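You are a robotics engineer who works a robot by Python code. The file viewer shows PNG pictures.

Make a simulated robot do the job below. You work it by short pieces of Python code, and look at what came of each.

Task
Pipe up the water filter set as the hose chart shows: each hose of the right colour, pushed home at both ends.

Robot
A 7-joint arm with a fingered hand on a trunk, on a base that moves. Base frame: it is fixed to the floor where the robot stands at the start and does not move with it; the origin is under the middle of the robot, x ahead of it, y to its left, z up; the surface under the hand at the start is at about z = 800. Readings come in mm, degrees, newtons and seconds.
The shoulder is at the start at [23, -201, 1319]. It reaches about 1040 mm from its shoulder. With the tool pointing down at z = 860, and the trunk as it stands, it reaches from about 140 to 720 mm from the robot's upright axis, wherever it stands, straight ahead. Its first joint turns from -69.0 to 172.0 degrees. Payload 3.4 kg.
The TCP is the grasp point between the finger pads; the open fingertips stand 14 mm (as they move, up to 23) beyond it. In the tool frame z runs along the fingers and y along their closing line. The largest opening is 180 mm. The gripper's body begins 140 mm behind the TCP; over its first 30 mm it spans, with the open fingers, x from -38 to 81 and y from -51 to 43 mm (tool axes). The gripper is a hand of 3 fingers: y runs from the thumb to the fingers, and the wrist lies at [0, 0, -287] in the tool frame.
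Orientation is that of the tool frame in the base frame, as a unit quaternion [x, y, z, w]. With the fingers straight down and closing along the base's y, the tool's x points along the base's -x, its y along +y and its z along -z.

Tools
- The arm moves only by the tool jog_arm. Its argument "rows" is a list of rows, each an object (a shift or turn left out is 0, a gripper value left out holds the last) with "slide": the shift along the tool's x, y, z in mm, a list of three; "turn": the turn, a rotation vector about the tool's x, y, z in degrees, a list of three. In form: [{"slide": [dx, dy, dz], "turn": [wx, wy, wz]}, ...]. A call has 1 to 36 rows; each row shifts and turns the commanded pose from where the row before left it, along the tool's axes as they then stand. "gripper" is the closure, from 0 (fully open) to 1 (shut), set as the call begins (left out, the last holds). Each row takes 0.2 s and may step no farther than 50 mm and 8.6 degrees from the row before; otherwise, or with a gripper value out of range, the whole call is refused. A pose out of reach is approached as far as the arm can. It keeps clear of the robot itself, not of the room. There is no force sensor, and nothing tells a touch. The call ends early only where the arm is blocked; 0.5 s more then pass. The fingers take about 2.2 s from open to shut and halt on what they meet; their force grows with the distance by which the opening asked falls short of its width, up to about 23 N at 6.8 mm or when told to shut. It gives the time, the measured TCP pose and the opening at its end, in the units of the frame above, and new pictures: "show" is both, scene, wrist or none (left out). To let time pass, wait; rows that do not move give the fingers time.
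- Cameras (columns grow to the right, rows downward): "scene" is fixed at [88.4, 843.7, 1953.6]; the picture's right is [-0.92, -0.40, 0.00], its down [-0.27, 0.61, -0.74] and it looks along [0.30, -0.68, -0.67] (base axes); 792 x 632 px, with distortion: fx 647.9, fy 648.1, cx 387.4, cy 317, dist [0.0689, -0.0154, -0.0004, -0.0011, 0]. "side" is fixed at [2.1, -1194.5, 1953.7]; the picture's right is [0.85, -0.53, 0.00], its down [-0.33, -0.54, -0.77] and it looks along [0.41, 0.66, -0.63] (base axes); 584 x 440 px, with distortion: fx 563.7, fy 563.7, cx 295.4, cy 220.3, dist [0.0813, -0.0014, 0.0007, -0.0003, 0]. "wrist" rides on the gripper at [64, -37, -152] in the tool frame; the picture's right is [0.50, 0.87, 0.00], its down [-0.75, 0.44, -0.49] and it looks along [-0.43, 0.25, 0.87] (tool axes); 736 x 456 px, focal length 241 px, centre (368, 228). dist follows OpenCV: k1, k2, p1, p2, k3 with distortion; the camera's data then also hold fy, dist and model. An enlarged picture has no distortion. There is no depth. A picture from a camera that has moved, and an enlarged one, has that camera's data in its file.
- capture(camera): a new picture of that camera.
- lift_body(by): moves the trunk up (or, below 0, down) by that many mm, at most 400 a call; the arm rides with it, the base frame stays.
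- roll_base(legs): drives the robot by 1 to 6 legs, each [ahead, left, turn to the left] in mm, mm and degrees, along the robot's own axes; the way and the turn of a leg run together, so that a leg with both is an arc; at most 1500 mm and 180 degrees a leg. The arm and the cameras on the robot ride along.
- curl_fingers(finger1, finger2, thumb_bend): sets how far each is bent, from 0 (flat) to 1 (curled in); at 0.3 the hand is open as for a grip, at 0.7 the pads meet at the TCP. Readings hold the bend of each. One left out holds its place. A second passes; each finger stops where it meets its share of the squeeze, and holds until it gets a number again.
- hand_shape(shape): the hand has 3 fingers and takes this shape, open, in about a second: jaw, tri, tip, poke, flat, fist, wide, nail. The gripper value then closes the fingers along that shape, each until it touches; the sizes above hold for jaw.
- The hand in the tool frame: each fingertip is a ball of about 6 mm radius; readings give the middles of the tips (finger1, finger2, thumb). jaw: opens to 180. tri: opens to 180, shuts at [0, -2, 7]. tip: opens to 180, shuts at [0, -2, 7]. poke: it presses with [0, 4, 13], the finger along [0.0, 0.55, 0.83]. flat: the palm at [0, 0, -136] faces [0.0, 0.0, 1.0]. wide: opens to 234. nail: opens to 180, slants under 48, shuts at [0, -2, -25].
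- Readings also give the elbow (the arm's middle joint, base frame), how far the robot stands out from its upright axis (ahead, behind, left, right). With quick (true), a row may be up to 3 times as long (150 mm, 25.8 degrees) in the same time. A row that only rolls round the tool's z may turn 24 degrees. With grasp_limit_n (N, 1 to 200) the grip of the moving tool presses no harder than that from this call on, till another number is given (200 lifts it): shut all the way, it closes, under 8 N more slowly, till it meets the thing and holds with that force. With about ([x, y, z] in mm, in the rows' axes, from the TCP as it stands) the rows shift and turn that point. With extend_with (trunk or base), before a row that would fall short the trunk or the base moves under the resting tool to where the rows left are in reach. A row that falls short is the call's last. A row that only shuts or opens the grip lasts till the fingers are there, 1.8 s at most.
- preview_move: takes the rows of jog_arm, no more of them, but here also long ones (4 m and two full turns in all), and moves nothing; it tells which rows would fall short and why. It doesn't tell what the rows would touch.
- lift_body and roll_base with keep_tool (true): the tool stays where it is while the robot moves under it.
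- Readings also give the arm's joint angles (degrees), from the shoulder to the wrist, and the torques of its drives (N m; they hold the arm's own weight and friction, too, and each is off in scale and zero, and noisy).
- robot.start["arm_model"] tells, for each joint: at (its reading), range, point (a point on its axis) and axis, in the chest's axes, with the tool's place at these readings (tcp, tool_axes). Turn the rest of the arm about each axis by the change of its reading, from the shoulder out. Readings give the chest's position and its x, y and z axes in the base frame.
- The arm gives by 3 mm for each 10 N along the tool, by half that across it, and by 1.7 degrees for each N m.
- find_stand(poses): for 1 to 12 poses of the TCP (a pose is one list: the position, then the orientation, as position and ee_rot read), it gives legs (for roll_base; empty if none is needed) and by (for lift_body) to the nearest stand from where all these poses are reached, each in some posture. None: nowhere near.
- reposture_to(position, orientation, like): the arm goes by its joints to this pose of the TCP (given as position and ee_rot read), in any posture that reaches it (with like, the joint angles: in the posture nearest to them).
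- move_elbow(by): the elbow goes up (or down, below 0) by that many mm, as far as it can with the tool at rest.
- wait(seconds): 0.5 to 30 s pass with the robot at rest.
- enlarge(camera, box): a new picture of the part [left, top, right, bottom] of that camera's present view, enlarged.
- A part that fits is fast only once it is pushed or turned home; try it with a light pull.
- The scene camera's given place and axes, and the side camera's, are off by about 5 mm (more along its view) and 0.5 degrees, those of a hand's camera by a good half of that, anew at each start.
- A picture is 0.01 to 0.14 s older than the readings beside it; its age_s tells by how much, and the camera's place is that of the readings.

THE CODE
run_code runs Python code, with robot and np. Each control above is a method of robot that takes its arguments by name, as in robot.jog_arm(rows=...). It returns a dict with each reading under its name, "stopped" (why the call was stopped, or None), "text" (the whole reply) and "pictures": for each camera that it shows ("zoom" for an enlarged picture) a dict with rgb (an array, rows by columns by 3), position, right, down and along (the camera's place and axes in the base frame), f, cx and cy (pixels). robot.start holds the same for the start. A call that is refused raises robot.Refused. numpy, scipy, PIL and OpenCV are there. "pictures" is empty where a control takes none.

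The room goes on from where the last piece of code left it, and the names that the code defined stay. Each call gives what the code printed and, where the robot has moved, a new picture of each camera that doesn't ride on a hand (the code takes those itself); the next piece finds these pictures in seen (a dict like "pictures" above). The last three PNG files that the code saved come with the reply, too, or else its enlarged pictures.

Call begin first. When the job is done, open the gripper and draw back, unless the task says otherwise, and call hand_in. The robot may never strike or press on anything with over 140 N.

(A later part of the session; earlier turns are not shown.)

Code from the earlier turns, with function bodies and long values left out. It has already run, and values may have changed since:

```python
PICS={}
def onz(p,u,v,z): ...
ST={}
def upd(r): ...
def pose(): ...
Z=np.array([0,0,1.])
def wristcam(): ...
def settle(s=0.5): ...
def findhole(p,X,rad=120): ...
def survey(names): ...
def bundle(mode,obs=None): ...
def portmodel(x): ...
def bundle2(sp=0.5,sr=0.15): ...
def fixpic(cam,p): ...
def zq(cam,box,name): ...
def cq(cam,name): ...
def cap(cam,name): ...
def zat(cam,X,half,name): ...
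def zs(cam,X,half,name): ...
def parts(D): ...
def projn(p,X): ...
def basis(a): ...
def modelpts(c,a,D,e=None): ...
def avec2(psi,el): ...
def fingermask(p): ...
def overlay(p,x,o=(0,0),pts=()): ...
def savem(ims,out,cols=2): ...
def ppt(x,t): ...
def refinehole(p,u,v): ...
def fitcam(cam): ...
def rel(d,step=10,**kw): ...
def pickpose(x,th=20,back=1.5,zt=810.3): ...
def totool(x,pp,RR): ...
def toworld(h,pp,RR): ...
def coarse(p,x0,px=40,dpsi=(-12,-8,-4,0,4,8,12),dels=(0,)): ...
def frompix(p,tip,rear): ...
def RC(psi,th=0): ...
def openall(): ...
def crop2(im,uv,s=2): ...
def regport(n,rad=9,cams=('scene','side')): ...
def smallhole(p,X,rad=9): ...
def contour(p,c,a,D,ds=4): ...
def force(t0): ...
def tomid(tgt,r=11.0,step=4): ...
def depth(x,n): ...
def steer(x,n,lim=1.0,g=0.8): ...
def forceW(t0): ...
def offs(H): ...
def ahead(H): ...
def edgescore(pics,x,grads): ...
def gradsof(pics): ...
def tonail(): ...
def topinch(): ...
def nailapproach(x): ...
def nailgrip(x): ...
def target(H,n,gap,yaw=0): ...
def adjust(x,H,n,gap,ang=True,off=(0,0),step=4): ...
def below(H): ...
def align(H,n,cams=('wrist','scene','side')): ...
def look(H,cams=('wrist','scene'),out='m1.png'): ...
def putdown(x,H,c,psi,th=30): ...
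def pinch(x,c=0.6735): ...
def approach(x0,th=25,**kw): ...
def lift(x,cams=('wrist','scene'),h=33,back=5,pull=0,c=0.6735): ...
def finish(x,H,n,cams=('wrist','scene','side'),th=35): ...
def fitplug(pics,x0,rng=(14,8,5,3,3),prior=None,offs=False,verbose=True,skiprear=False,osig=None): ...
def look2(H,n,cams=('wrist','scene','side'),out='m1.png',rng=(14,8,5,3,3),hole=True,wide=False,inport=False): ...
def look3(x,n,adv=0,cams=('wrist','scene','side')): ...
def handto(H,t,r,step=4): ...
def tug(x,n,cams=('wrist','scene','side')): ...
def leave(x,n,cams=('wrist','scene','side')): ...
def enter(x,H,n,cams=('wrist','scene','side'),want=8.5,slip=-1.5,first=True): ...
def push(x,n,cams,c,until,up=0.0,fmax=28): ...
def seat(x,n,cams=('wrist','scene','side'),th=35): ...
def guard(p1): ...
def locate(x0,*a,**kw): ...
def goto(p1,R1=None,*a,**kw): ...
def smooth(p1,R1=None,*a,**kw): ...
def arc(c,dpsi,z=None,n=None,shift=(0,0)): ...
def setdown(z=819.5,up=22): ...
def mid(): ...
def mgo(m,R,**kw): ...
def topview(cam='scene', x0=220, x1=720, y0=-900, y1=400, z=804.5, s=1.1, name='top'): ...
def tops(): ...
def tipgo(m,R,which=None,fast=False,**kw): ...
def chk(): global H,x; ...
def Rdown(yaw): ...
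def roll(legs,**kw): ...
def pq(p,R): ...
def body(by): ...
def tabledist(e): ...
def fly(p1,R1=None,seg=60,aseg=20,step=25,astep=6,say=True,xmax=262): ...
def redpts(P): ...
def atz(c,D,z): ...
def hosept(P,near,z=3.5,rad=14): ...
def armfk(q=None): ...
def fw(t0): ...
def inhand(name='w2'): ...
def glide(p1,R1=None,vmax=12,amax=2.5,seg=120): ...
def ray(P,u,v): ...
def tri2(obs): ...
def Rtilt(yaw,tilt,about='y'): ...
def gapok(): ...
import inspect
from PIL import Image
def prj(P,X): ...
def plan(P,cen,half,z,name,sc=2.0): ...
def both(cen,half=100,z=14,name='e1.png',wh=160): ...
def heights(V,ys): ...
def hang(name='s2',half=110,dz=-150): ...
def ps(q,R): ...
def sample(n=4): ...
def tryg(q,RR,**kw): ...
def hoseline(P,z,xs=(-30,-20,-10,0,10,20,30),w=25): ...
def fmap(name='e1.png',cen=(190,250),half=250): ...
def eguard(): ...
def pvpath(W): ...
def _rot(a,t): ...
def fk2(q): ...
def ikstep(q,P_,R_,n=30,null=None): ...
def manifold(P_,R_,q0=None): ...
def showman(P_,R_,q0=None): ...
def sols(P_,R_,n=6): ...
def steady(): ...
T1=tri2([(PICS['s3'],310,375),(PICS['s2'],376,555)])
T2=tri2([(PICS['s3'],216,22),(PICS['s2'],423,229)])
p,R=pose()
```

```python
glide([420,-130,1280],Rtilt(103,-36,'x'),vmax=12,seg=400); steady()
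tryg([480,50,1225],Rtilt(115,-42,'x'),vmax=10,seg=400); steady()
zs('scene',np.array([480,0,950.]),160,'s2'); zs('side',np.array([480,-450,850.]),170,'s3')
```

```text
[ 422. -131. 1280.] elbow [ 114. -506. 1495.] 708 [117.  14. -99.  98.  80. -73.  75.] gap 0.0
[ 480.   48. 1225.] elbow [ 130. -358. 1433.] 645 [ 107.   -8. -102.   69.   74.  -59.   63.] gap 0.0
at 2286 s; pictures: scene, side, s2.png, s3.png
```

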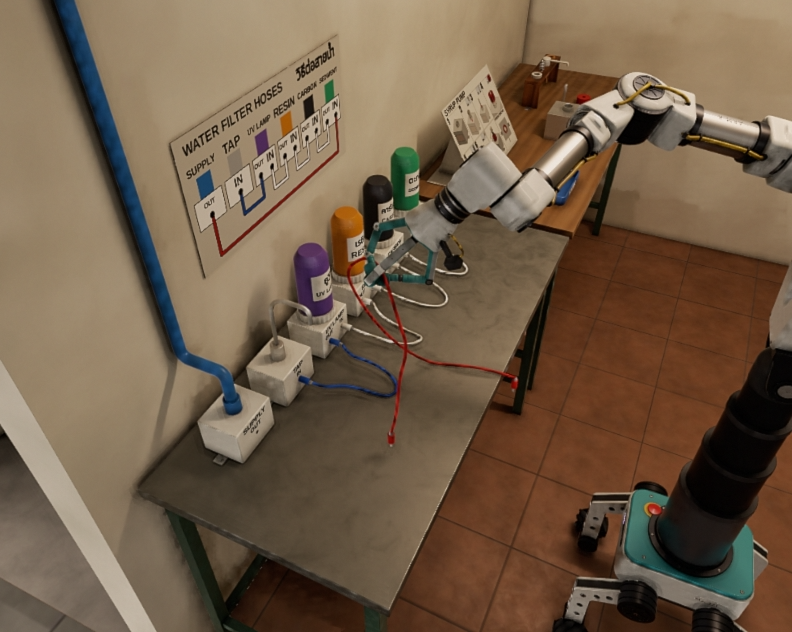

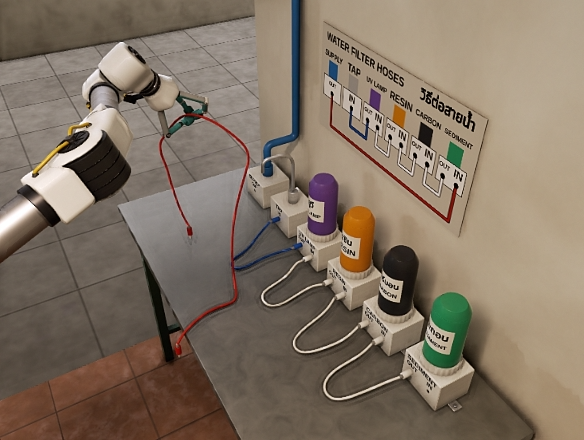

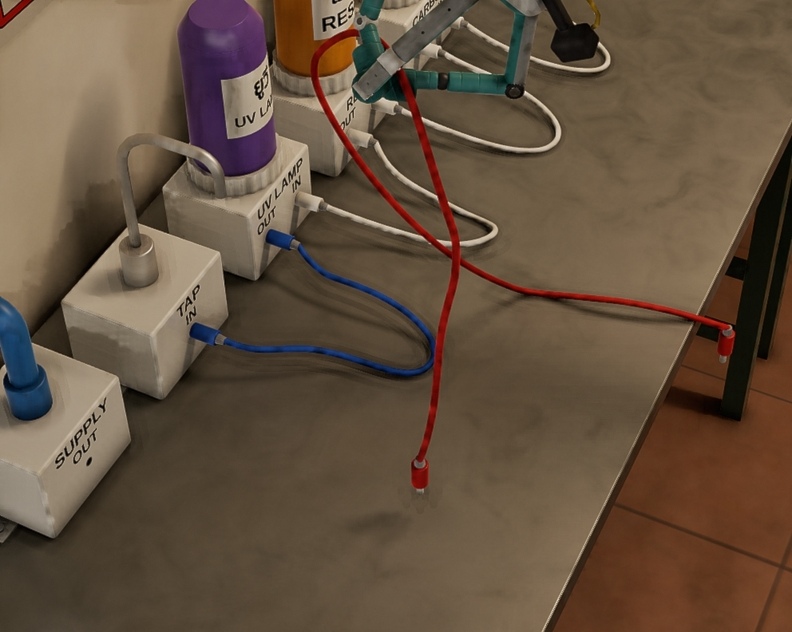

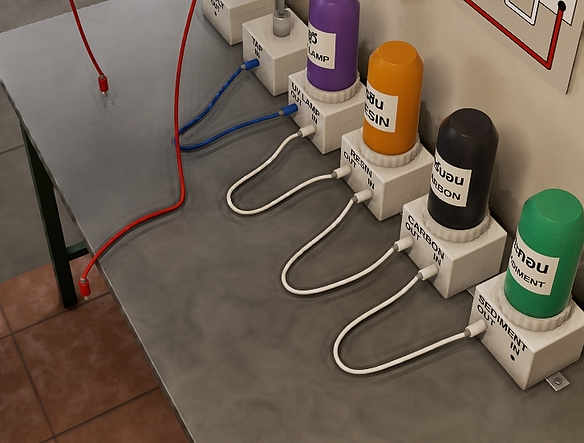

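```python
r=robot.move_elbow(by=-250); upd(r); print(ST['elbow'],ST['joint angles'],tabledist(ST['elbow'])); steady()
for leg in ([80,0,0],[0,80,0]):
    roll([leg],keep_tool=True); amp=sample(2); print(ST['elbow'],ST['joint angles'])
    if amp>4: break
```

```text
[107.0, -278.5, 1251.7] [74.5, -22.1, -48.9, 61.1, 22.4, -86.6, 35.7] 477.5942149494721
base [-174.9, -248.6, 1.0] stopped None tcp [480.7, 49.0, 1224.8]
2292.0 [481.2, 49.3, 1224.2] [-169.0, -247.3, 1331.0] [-175.2, -248.6, 1.0] -21.1 79.9
2292.5 [481.2, 49.2, 1224.2] [-169.1, -247.3, 1331.0] [-175.2, -248.6, 1.0] -21.1 79.9
[174.0, -285.0, 1206.8] [66.6, -21.1, -50.6, 79.9, 17.5, -98.9, 40.8]
base [-176.9, -168.6, 0.7] stopped None tcp [481.4, 46.1, 1224.5]
2295.7 [481.2, 48.2, 1223.8] [-171.5, -169.2, 1329.5] [-176.9, -168.2, 0.7] -13.3 92.9
2296.2 [481.2, 48.0, 1223.6] [-171.6, -169.2, 1329.5] [-176.9, -168.4, 0.7] -13.3 92.9
[182.8, -251.0, 1173.6] [62.2, -13.3, -46.7, 92.9, 18.4, -104.8, 37.0]
at 2296 s; pictures: scene, side
```

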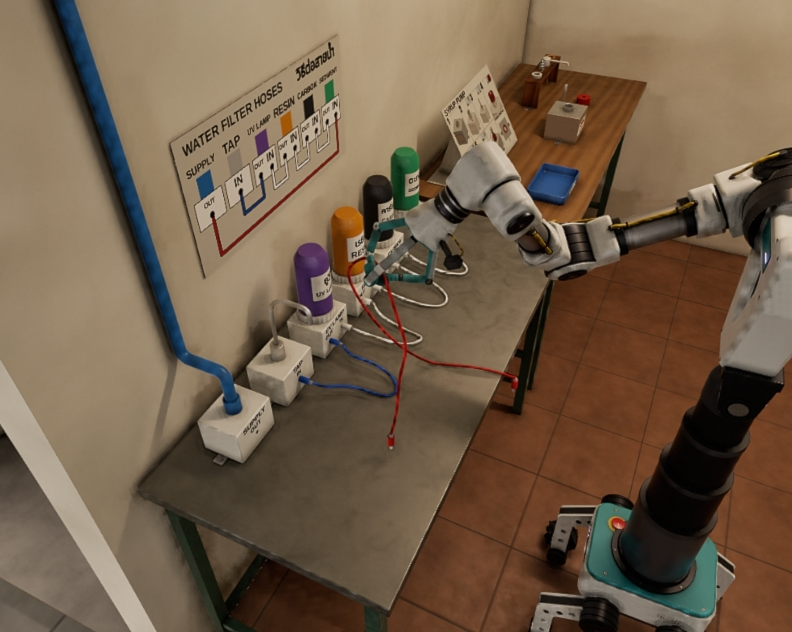

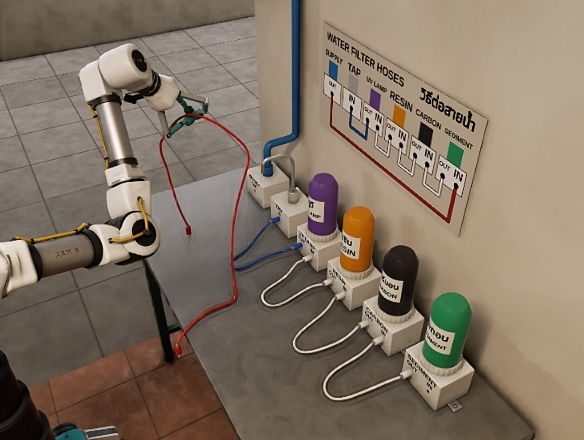

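```python
for leg in ([115,0,0],[0,125,0]):
    roll([leg],keep_tool=True); amp=sample(2); print(ST['elbow'],ST['joint angles'])
    if amp>4: break
W=[([520,-50,1350],Rtilt(100,-30,'x')),([540,-250,1500],Rtilt(85,-30,'x')),([600,-420,1590],Rtilt(80,-36,'x')),([560,-200,1380],Rtilt(80,-25,'x')),([580,70,1215],Rtilt(80,-20,'x')),([480,20,1050],Rtilt(90,-10,'x')),([400,-60,820],Rdown(90))]
print(pvpath(W))
```

```text
base [-62.9, -164.6, 0.7] stopped None tcp [481.2, 47.4, 1224.0]
2299.9 [481.6, 47.5, 1223.9] [-55.1, -168.1, 1331.0] [-63.1, -164.7, 0.7] -7.4 113.6
2300.4 [481.5, 47.5, 1223.9] [-55.2, -168.2, 1331.0] [-63.1, -164.7, 0.7] -7.4 113.6
[308.7, -286.1, 1177.8] [63.7, -7.4, -58.3, 113.6, 27.1, -115.5, 56.4]
base [-65.9, -39.1, 0.7] stopped None tcp [480.4, 49.7, 1224.8]
2304.5 [480.1, 50.3, 1223.4] [-57.9, -43.7, 1330.6] [-65.9, -39.3, 0.7] 10.6 129.6
2305.1 [480.0, 50.0, 1223.4] [-57.9, -43.8, 1330.6] [-65.9, -39.5, 0.7] 10.6 129.7
[310.5, -281.8, 1174.0] [63.2, 10.6, -53.0, 129.7, 38.6, -115.9, 57.5]
(16, 'every row is in reach\nfingertips at the last pose, as now bent (base frame): [[404.0, -56.0, 847.0], [404.0, -64.0, 847.0], [397.0, -60.0, 848.0]]')
at 2305 s; pictures: scene, side
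```

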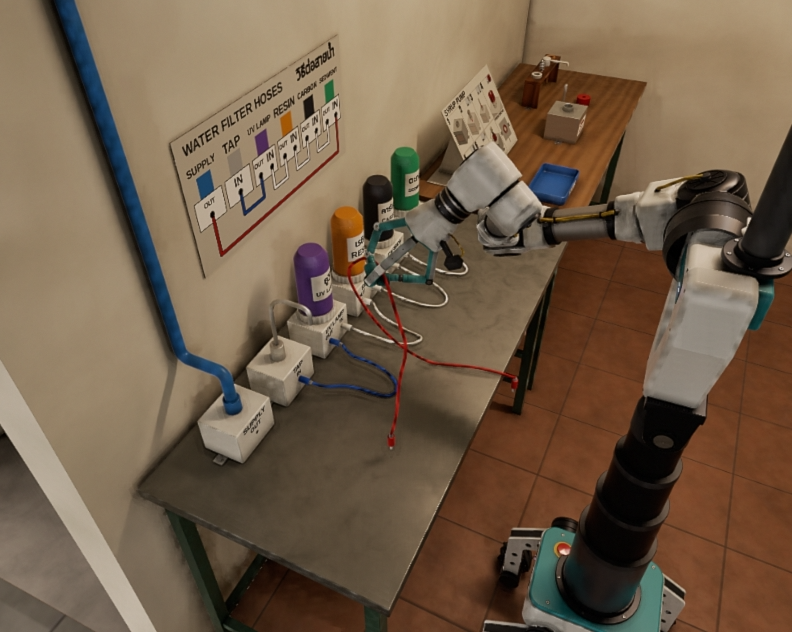

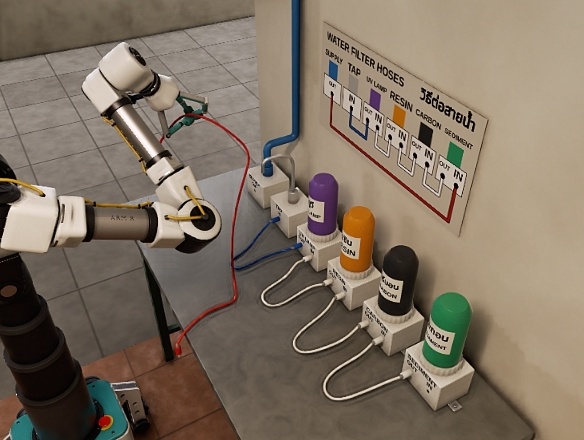

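```python
glide([500,-30,1350],Rtilt(100,-30,'x'),vmax=10,seg=400); steady(); a=zat('scene',np.array([400,-100,950.]),130,'s2')['rgb']
glide([480,-110,1480],Rtilt(88,-28,'x'),vmax=10,seg=400); steady(); b=zat('scene',np.array([400,-100,950.]),130,'s2')['rgb']
Image.fromarray(np.hstack([a,b])).save('e1.png')
```

```text
[ 501.  -31. 1350.] elbow [ 300. -377. 1448.] 646 [ 108.   27.  -70.  114.   86. -103.   77.] gap 0.0
[ 478. -110. 1479.] elbow [ 213. -408. 1574.] 774 [ 134.   31.  -83.  101.  106. -103.   75.] gap 0.0
at 2318 s; pictures: scene, side, e1.png
```

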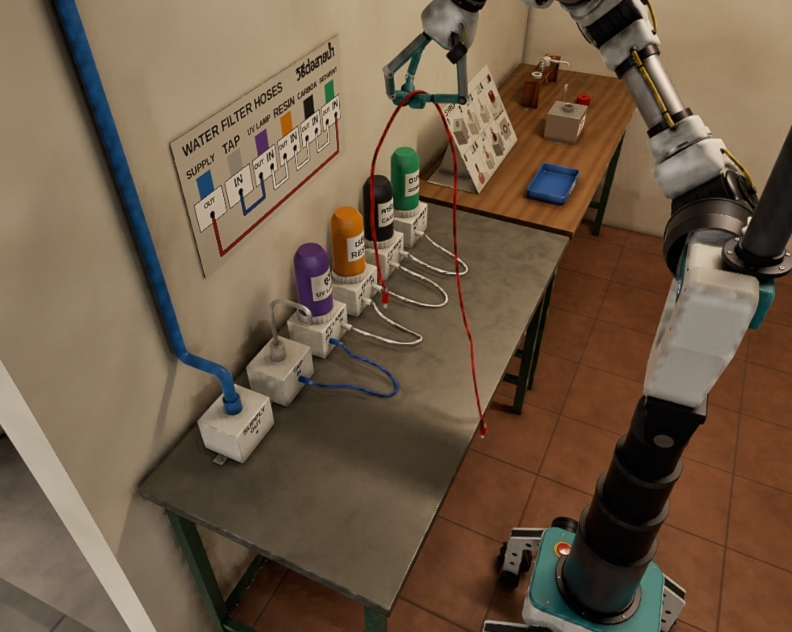

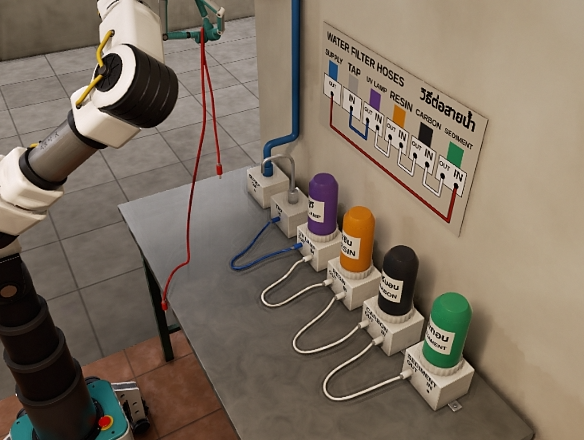

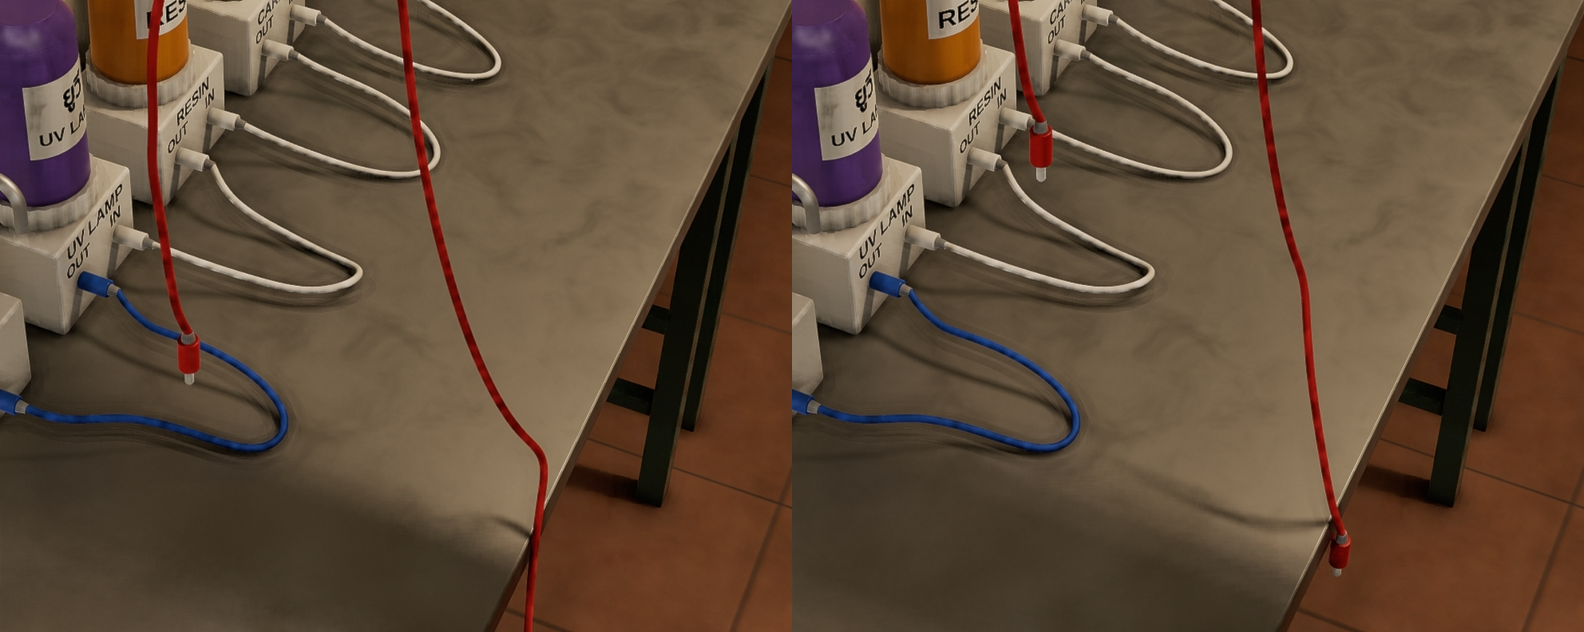

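```python
tryg([380,-80,1500],Rtilt(88,-25,'x'),vmax=8,seg=400); tryg([370,-70,1610],Rtilt(86,-30,'x'),vmax=8,seg=400); steady(); settle(1.0)
p,R=pose(); zs('scene',p-Z*620,130,'s2'); zs('side',p-Z*620,130,'s3')
```

```text
[ 381.  -78. 1501.] elbow [ 172. -396. 1612.] 815 [ 144.   29.  -82.  106.  120. -104.   84.] gap 0.0
[ 372.  -72. 1610.] elbow [ 133. -352. 1659.] 867 [ 152.   22.  -83.   89.  120. -110.   78.] gap 0.0
at 2329 s; pictures: scene, side, s2.png, s3.png
```

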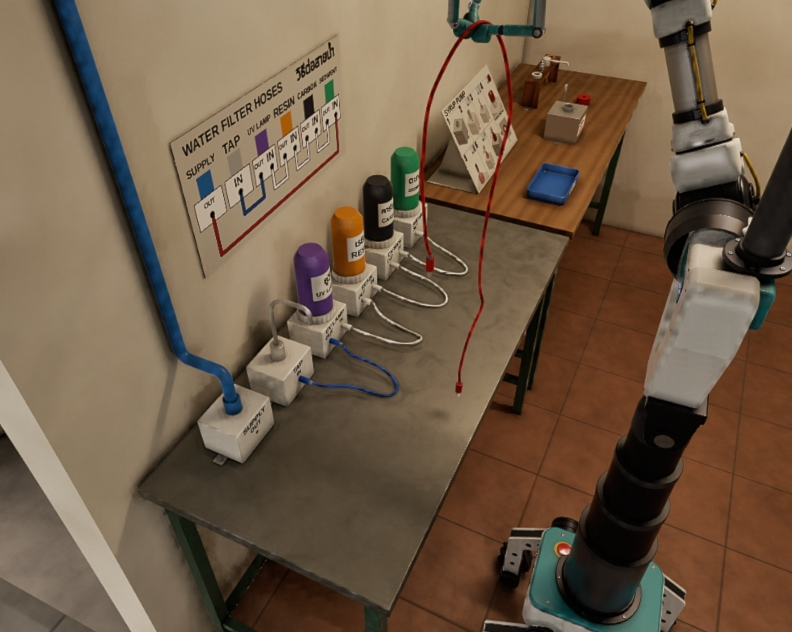

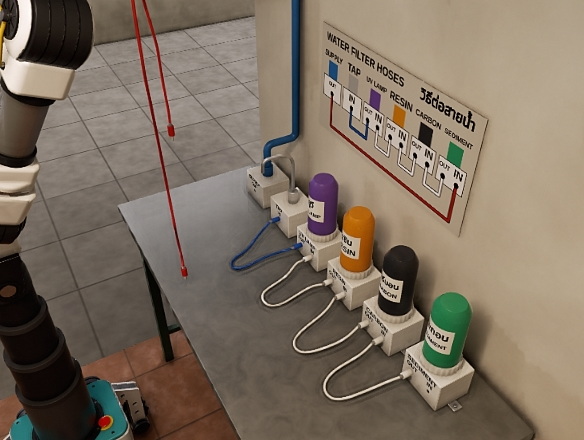

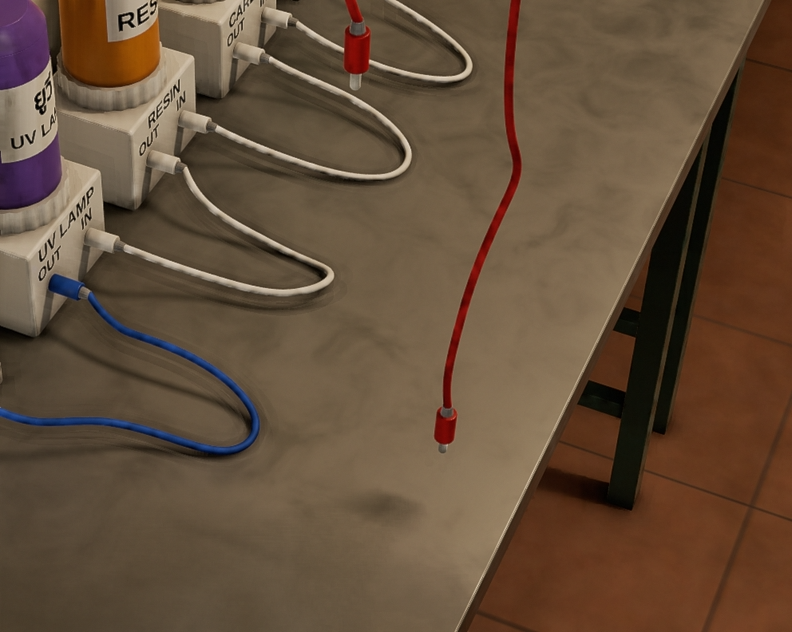

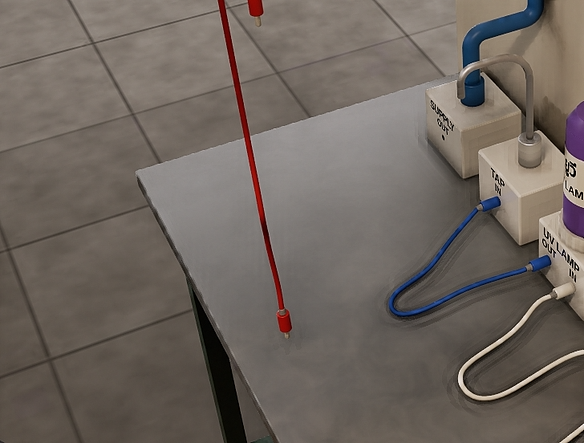

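```python
glide([590,-400,1610],Rtilt(68,-36,'x'),vmax=10,seg=220); steady(); settle(1.0)
glide([590,-400,1560],Rtilt(68,-34,'x'),vmax=6); glide([560,-300,1440],Rtilt(68,-28,'x'),vmax=10,seg=300); steady()
a=zat('scene',np.array([520,-200,950.]),150,'s2')['rgb']
glide([560,-130,1330],Rtilt(68,-22,'x'),vmax=10,seg=300); steady()
b=zat('scene',np.array([520,-200,950.]),150,'s2')['rgb']; Image.fromarray(np.hstack([a,b])).save('e1.png'); zs('side',np.array([520,-300,900.]),170,'s3')
```

```text
[ 591. -401. 1609.] elbow [ 172. -421. 1600.] 803 [ 144.   33. -103.   63.   93. -103.   46.] gap 0.0
[ 589. -399. 1560.] elbow [ 167. -453. 1579.] 782 [ 142.   39. -103.   74.   94. -101.   52.] gap 0.0
[ 560. -301. 1441.] elbow [ 180. -474. 1552.] 754 [ 138.   42. -103.   96.   99.  -98.   72.] gap 0.0
[ 558. -131. 1330.] elbow [ 246. -385. 1550.] 748 [ 129.   27. -103.   99.  102.  -92.   90.] gap 0.0
at 2364 s; pictures: scene, side, e1.png, s3.png
```

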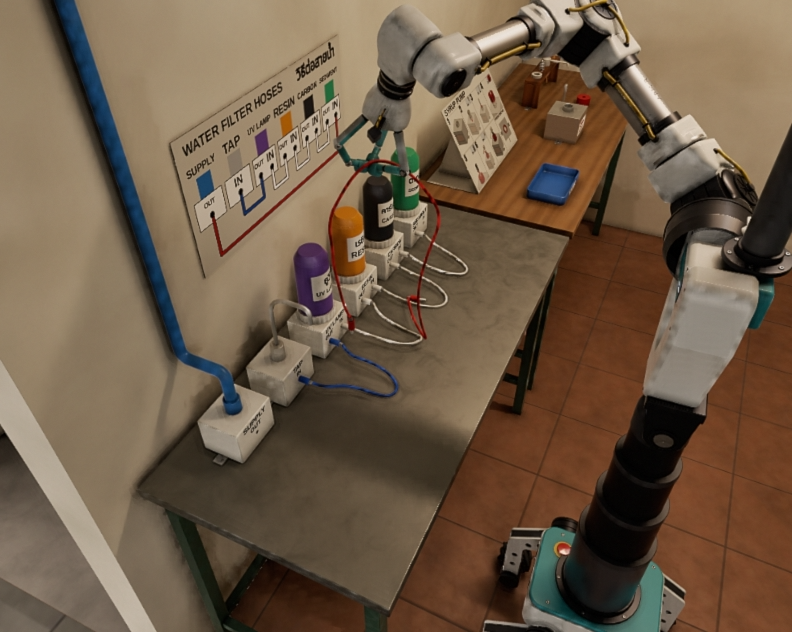

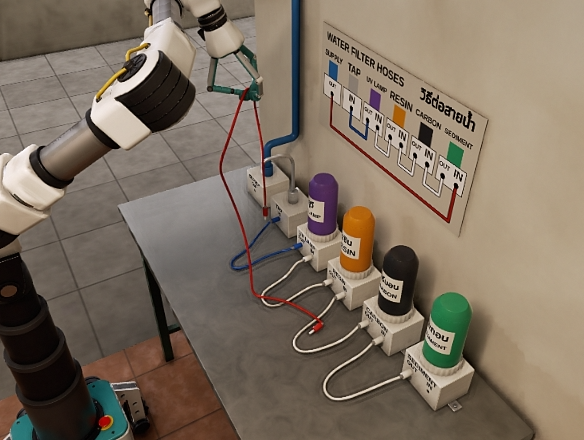

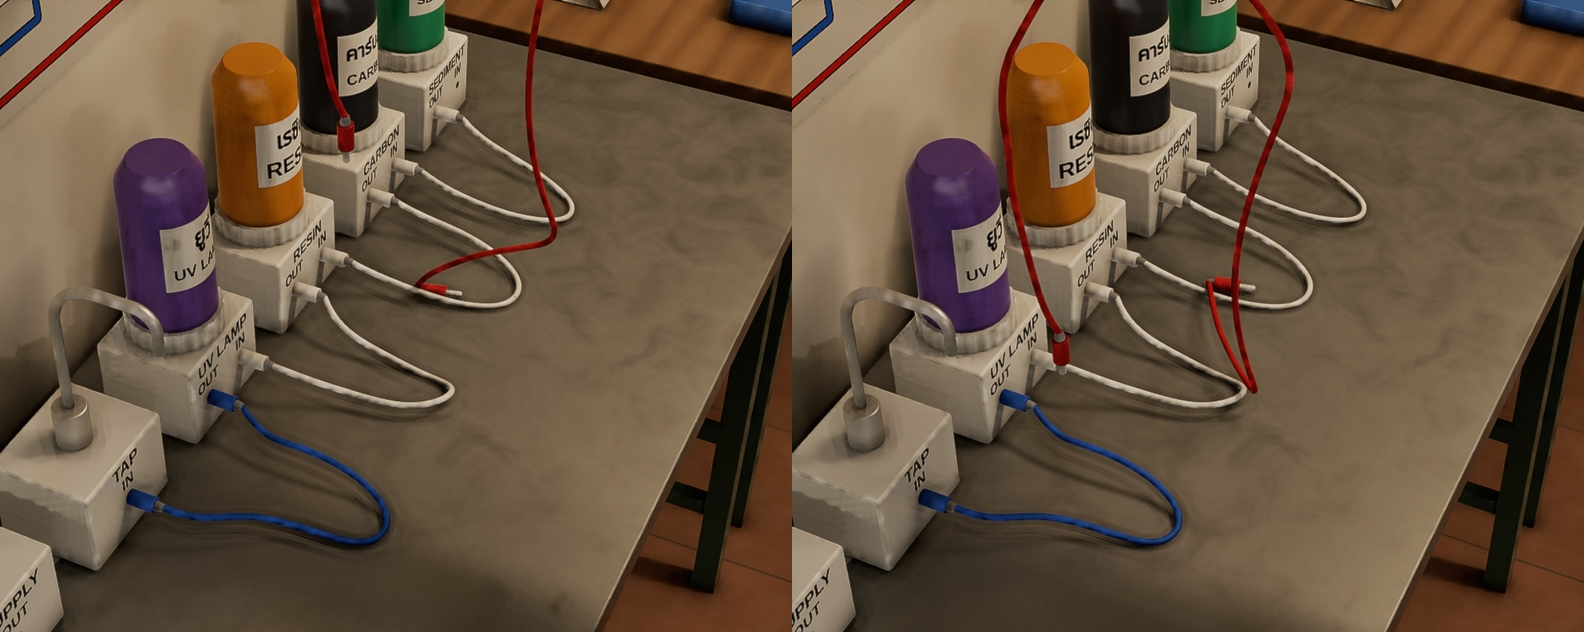

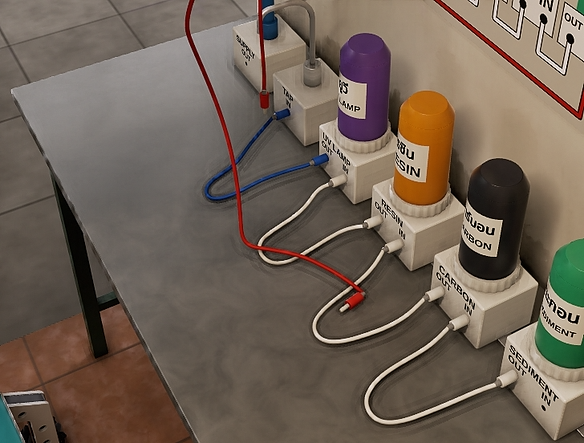

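```python
glide([525,80,1225],Rtilt(68,-15,'x'),vmax=10,seg=300); steady()
a=zat('scene',np.array([520,-50,950.]),170,'s2')['rgb']
glide([500,80,1170],Rtilt(70,-12,'x'),vmax=6,seg=300); steady()
b=zat('scene',np.array([520,-50,950.]),170,'s2')['rgb']; Image.fromarray(np.hstack([a,b])).save('e1.png'); zs('side',np.array([520,-100,900.]),150,'s3')
```

```text
[ 525.   82. 1225.] elbow [ 301. -228. 1518.] 716 [ 120.    3. -102.   87.  106.  -86.  103.] gap 0.0
[ 502.   79. 1169.] elbow [ 311. -239. 1499.] 697 [ 117.    5. -104.   94.  104.  -82.  106.] gap 0.0
at 2379 s; pictures: scene, side, e1.png, s3.png
```

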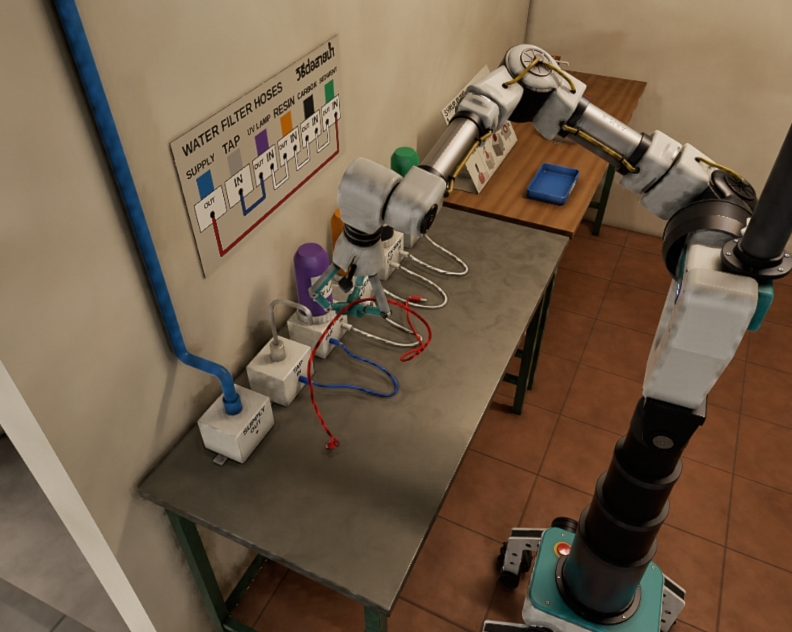

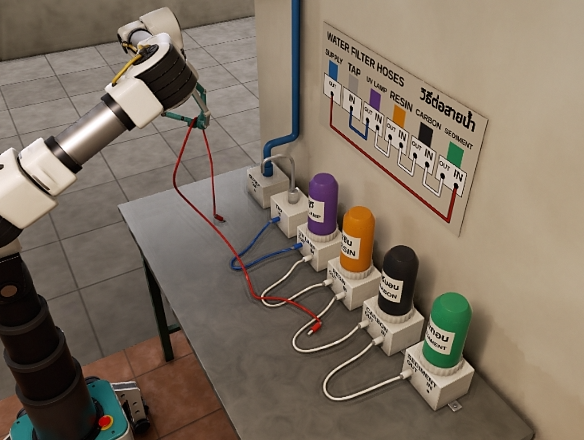

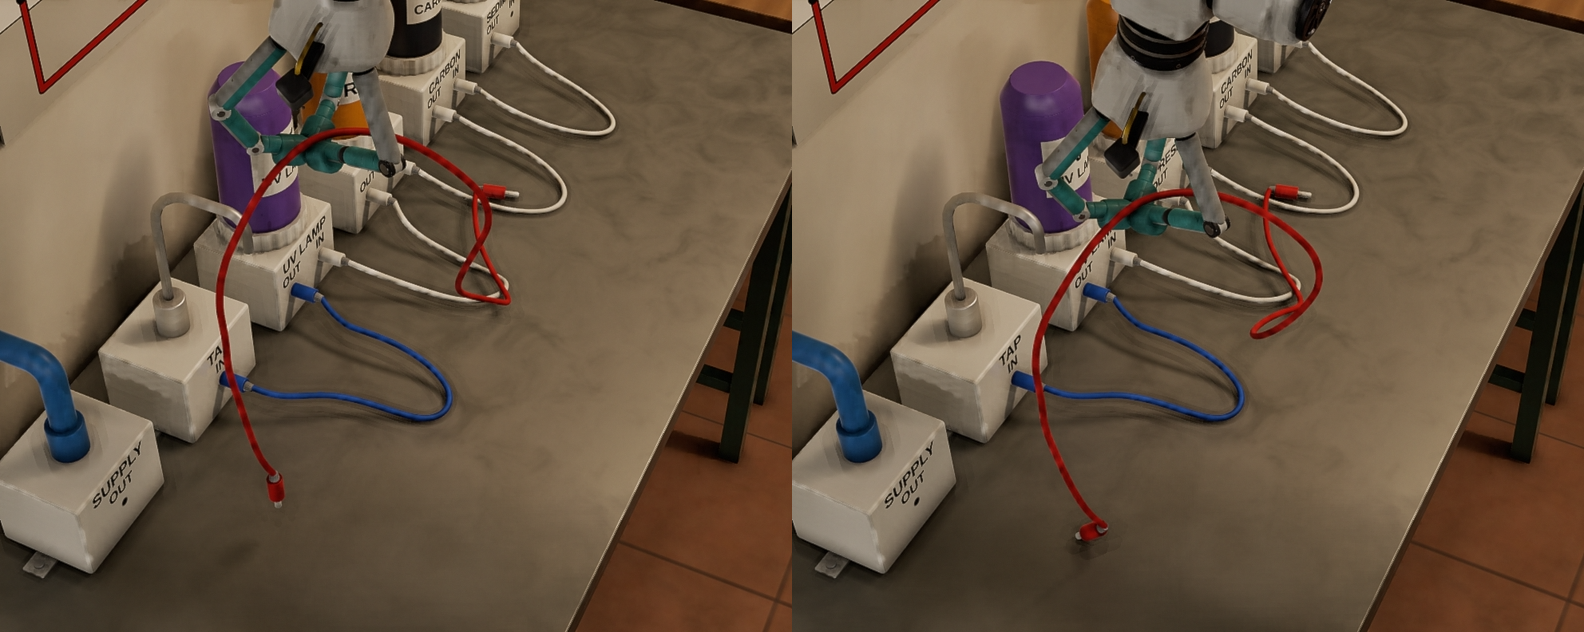

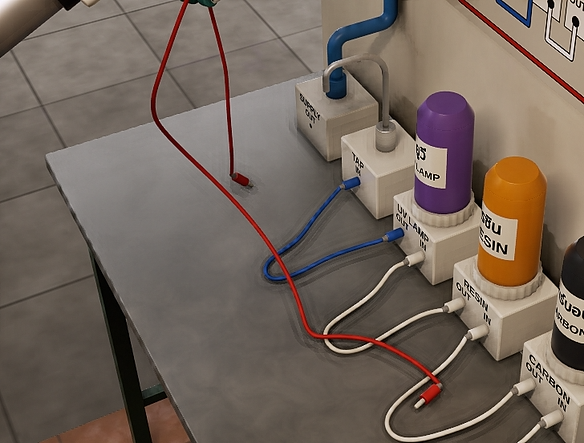

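```python
glide([480,150,1060],Rtilt(65,-8,'x'),vmax=8,seg=300); steady()
a=zat('scene',np.array([480,50,880.]),170,'s2')['rgb']; c=zat('side',np.array([480,0,880.]),140,'s3')['rgb']
glide([470,200,960],Rtilt(60,-4,'x'),vmax=8,seg=300); steady()
b=zat('scene',np.array([480,50,880.]),170,'s2')['rgb']; d=zat('side',np.array([480,0,880.]),140,'s3')['rgb']
Image.fromarray(np.hstack([a,b])).save('e1.png'); Image.fromarray(np.hstack([c,d])).save('e2.png')
```

```text
[ 478.  150. 1060.] elbow [ 328. -170. 1435.] 633 [ 107.   -5. -107.   87.  100.  -76.  115.] gap 0.0
[470. 200. 961.] elbow [ 326. -117. 1362.] 560 [  97.  -13. -112.   75.  100.  -72.  116.] gap 0.0
at 2393 s; pictures: scene, side, e1.png, e2.png
```

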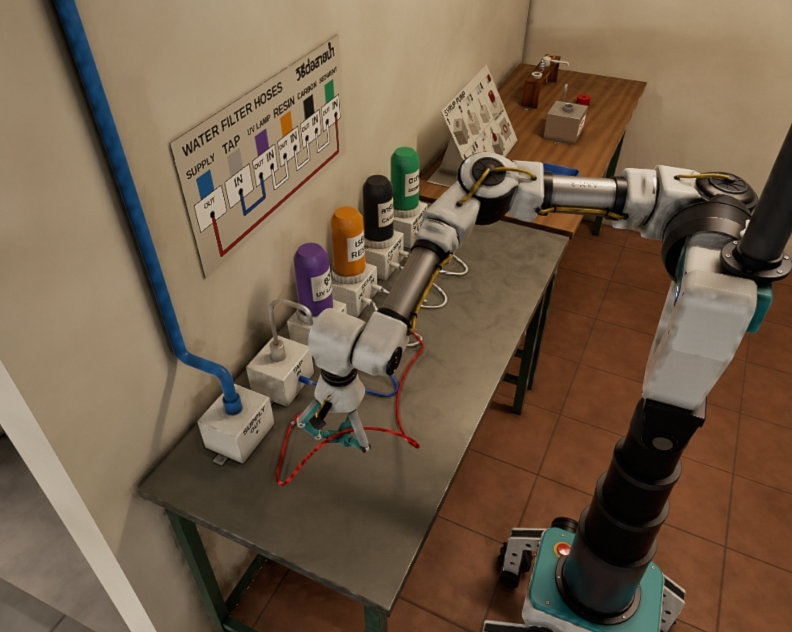

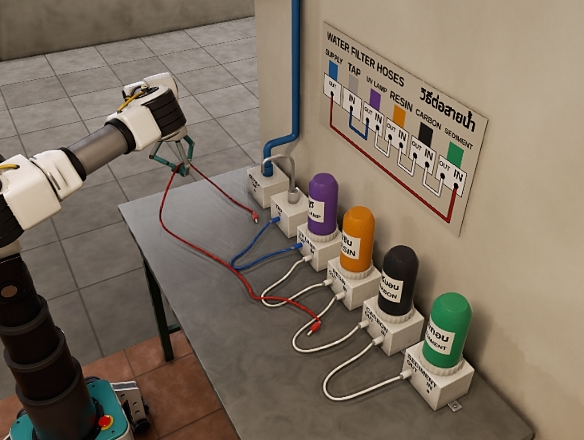

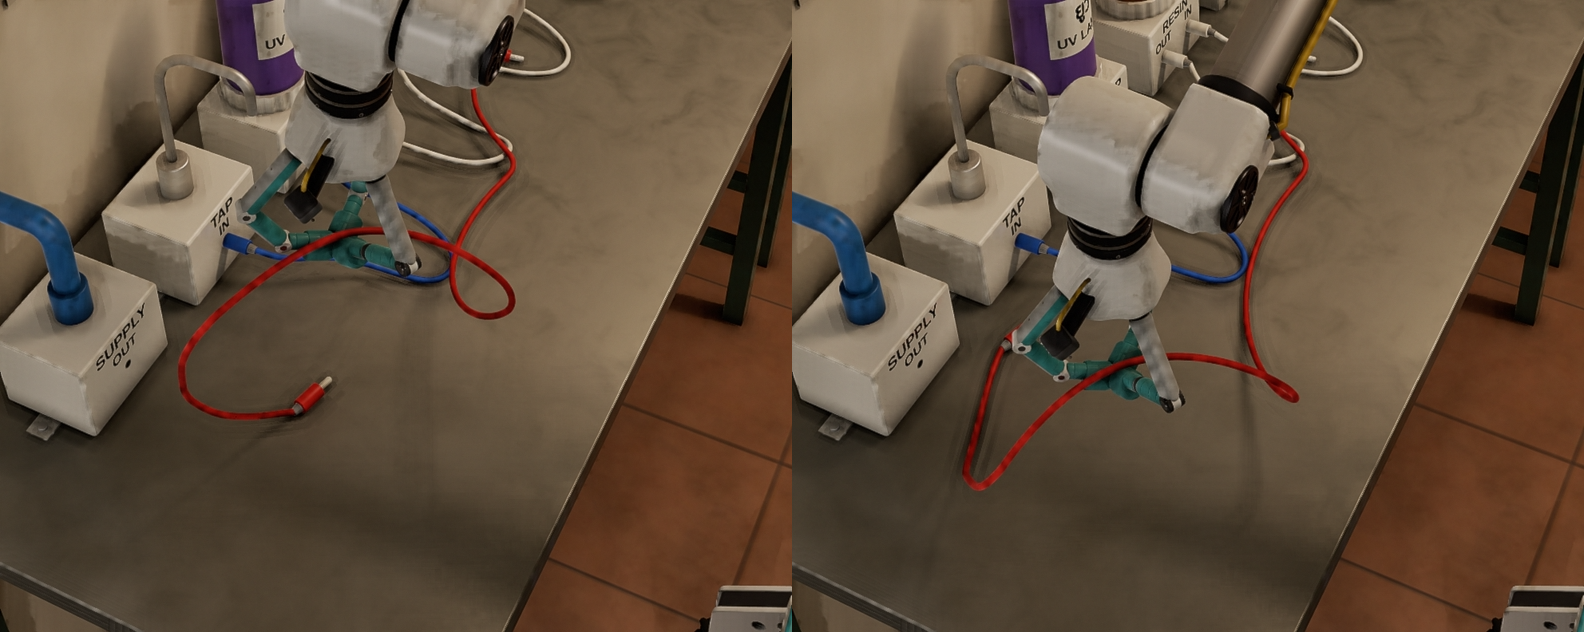

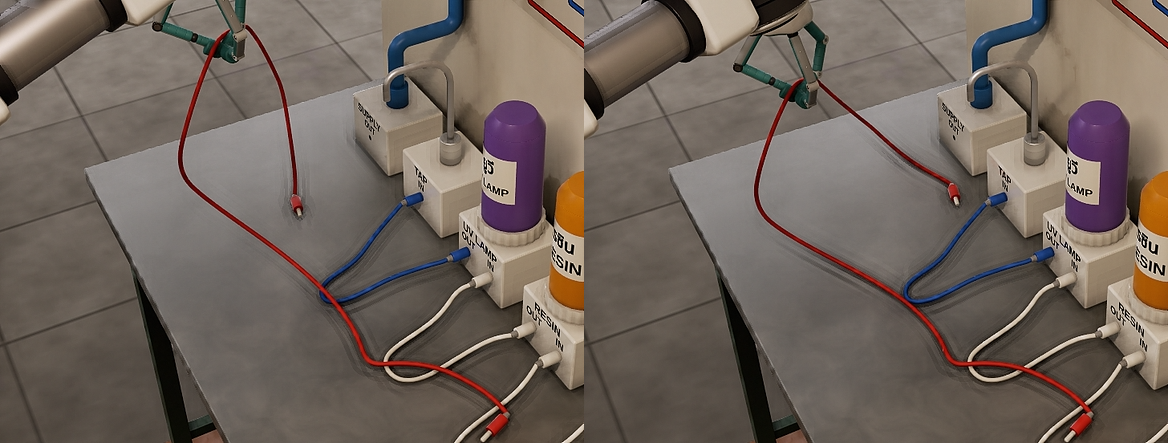

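```python
glide([480,270,880],Rtilt(50,-2,'x'),vmax=8,seg=300); glide([485,295,815],Rdown(40),vmax=6,seg=300); steady()
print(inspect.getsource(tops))
def tmap(name='e1.png',cen=(520,0),half=420,cams=('scene','side'),z=805):
    ims=[]
    for c in cams:
        P=zat(c,np.r_[cen,z],half*(0.5 if c=='scene' else 0.42),'m_'+c); ims.append(plan(P,cen,half,z,None,sc=390/half))
    Image.fromarray(np.hstack(ims)).save(name)
tmap()
```

```text
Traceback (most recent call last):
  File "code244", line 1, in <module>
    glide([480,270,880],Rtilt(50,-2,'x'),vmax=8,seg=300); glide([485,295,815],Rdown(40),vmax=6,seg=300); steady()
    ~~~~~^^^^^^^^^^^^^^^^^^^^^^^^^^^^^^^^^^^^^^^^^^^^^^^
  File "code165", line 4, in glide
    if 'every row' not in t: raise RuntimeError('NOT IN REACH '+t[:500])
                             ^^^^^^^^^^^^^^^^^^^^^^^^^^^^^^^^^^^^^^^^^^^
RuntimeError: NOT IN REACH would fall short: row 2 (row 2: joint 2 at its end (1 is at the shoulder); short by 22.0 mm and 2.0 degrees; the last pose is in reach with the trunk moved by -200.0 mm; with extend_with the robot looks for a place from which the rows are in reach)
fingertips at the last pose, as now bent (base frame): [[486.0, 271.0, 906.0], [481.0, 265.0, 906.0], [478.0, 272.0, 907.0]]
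at 2395 s; pictures: scene, side
```

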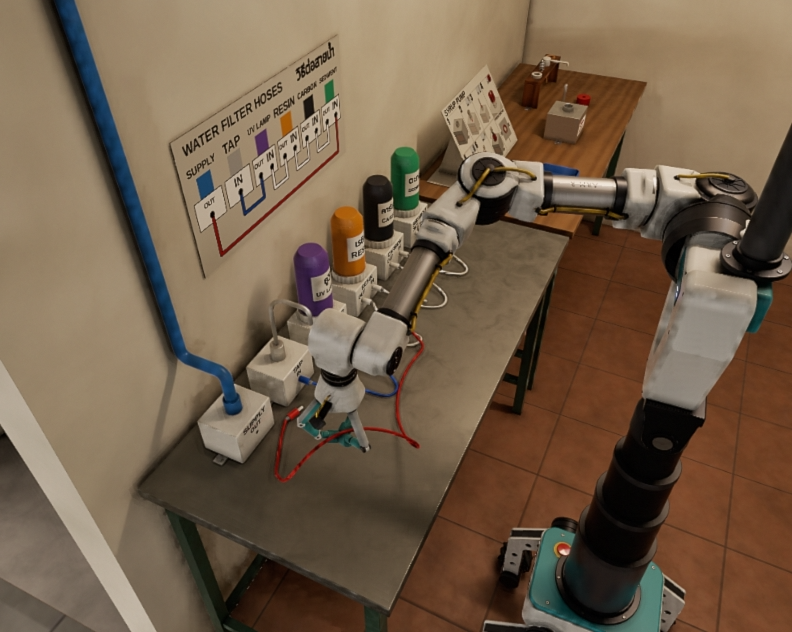

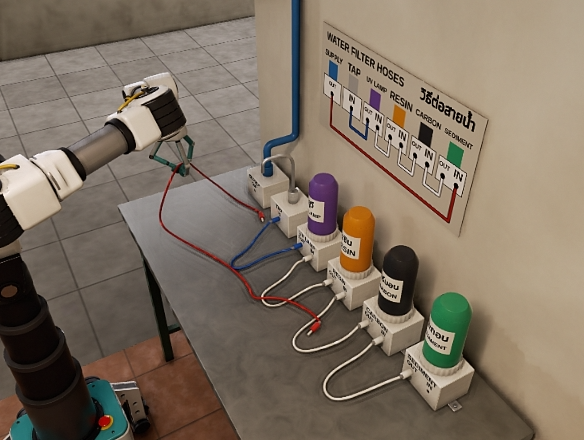

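```python
r=robot.move_elbow(by=-200); upd(r); print(ST['elbow'],ST['joint angles'],tabledist(ST['elbow']))
for leg in ([20,100,0],[10,100,0]):
    roll([leg],keep_tool=True); amp=sample(2); assert amp<4
glide([480,270,880],Rtilt(50,-2,'x'),vmax=8,seg=300); glide([485,295,815],Rdown(40),vmax=6,seg=300); steady()
def tmap(name='e1.png',cen=(520,0),half=420,cams=('scene','side'),z=805):
    ims=[]
    for c in cams:
        P=zat(c,np.r_[cen,z],half*(0.55 if c=='scene' else 0.42),'m_'+c); ims.append(plan(P,cen,half,z,None,sc=390/half))
    Image.fromarray(np.hstack(ims)).save(name)
tmap()
```

```text
[284.0, -104.6, 1163.4] [61.2, -15.5, -67.8, 71.5, 48.3, -107.3, 105.5] 361.4000000000001
base [-46.3, 62.1, 0.9] stopped None tcp [471.1, 198.3, 959.3]
2401.0 [470.9, 198.9, 960.5] [-39.8, 58.6, 1330.6] [-46.2, 62.1, 0.9] -1.6 93.6
2401.5 [470.9, 199.0, 960.6] [-39.8, 58.6, 1330.6] [-46.2, 62.1, 0.9] -1.6 93.6
base [-35.5, 163.0, 0.8] stopped None tcp [471.0, 196.1, 960.7]
2405.1 [471.5, 198.5, 960.6] [-31.9, 157.2, 1330.3] [-35.5, 163.2, 0.8] 13.2 108.2
2405.6 [471.5, 198.4, 960.6] [-31.9, 157.3, 1330.3] [-35.5, 163.2, 0.8] 13.2 108.3
[479. 269. 879.] elbow [ 328.  -61. 1150.] 348 [ 62.   9. -82.  94.  60. -96. 122.] gap 0.0
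[484. 296. 815.] elbow [ 313.  -30. 1126.] 324 [ 58.   4. -83.  82.  57. -90. 128.] gap 0.0
at 2415 s; pictures: scene, side, e1.png
```

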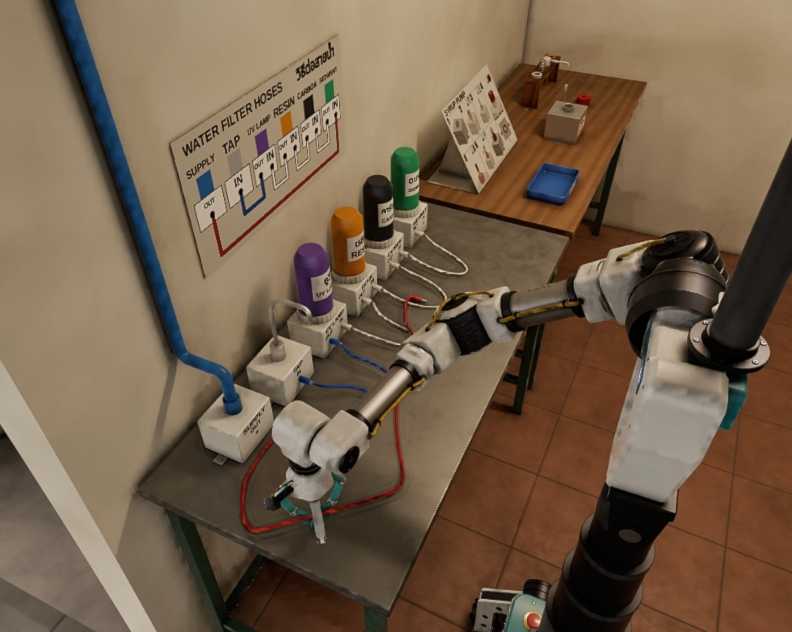

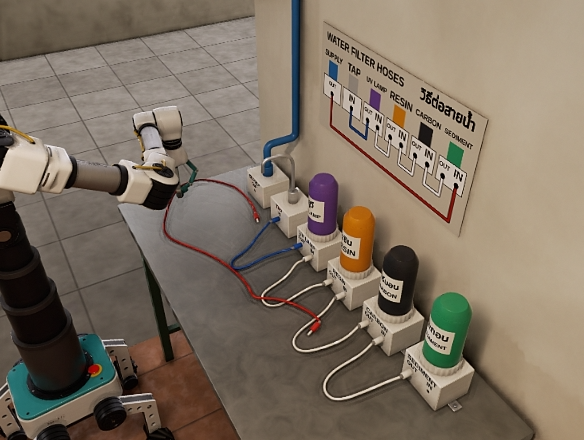

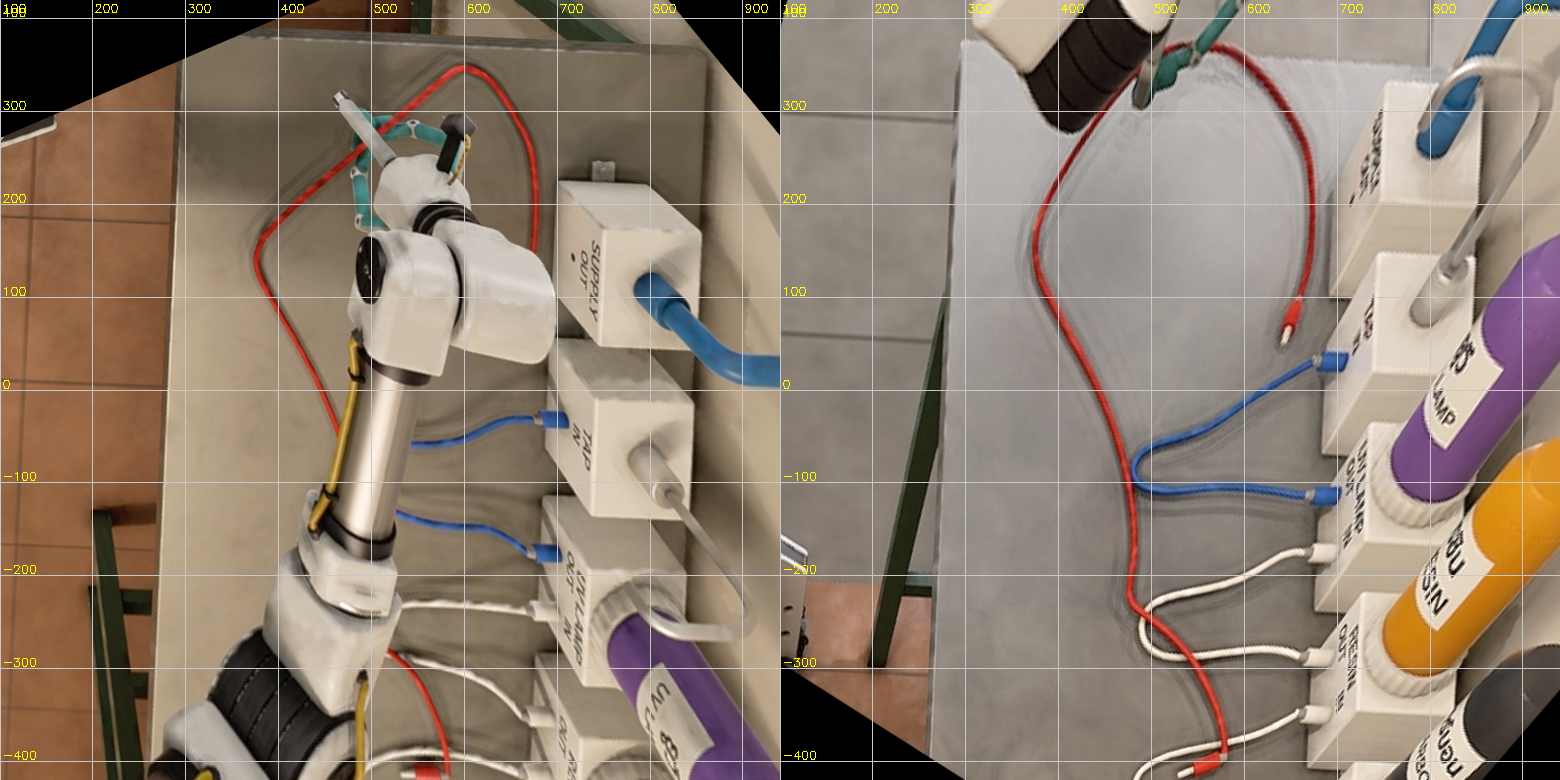

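```python
glide([445,280,805],Rdown(38),vmax=5,seg=300); settle(0.5)
tmap('e1.png',cen=(520,150),half=280); cap('wrist','w1')
```

```text
[446. 281. 805.] elbow [ 302.  -55. 1104.] 302 [ 54.   8. -83.  91.  54. -92. 134.] gap 0.0
at 2419 s; pictures: scene, side, e1.png, w1.png
```

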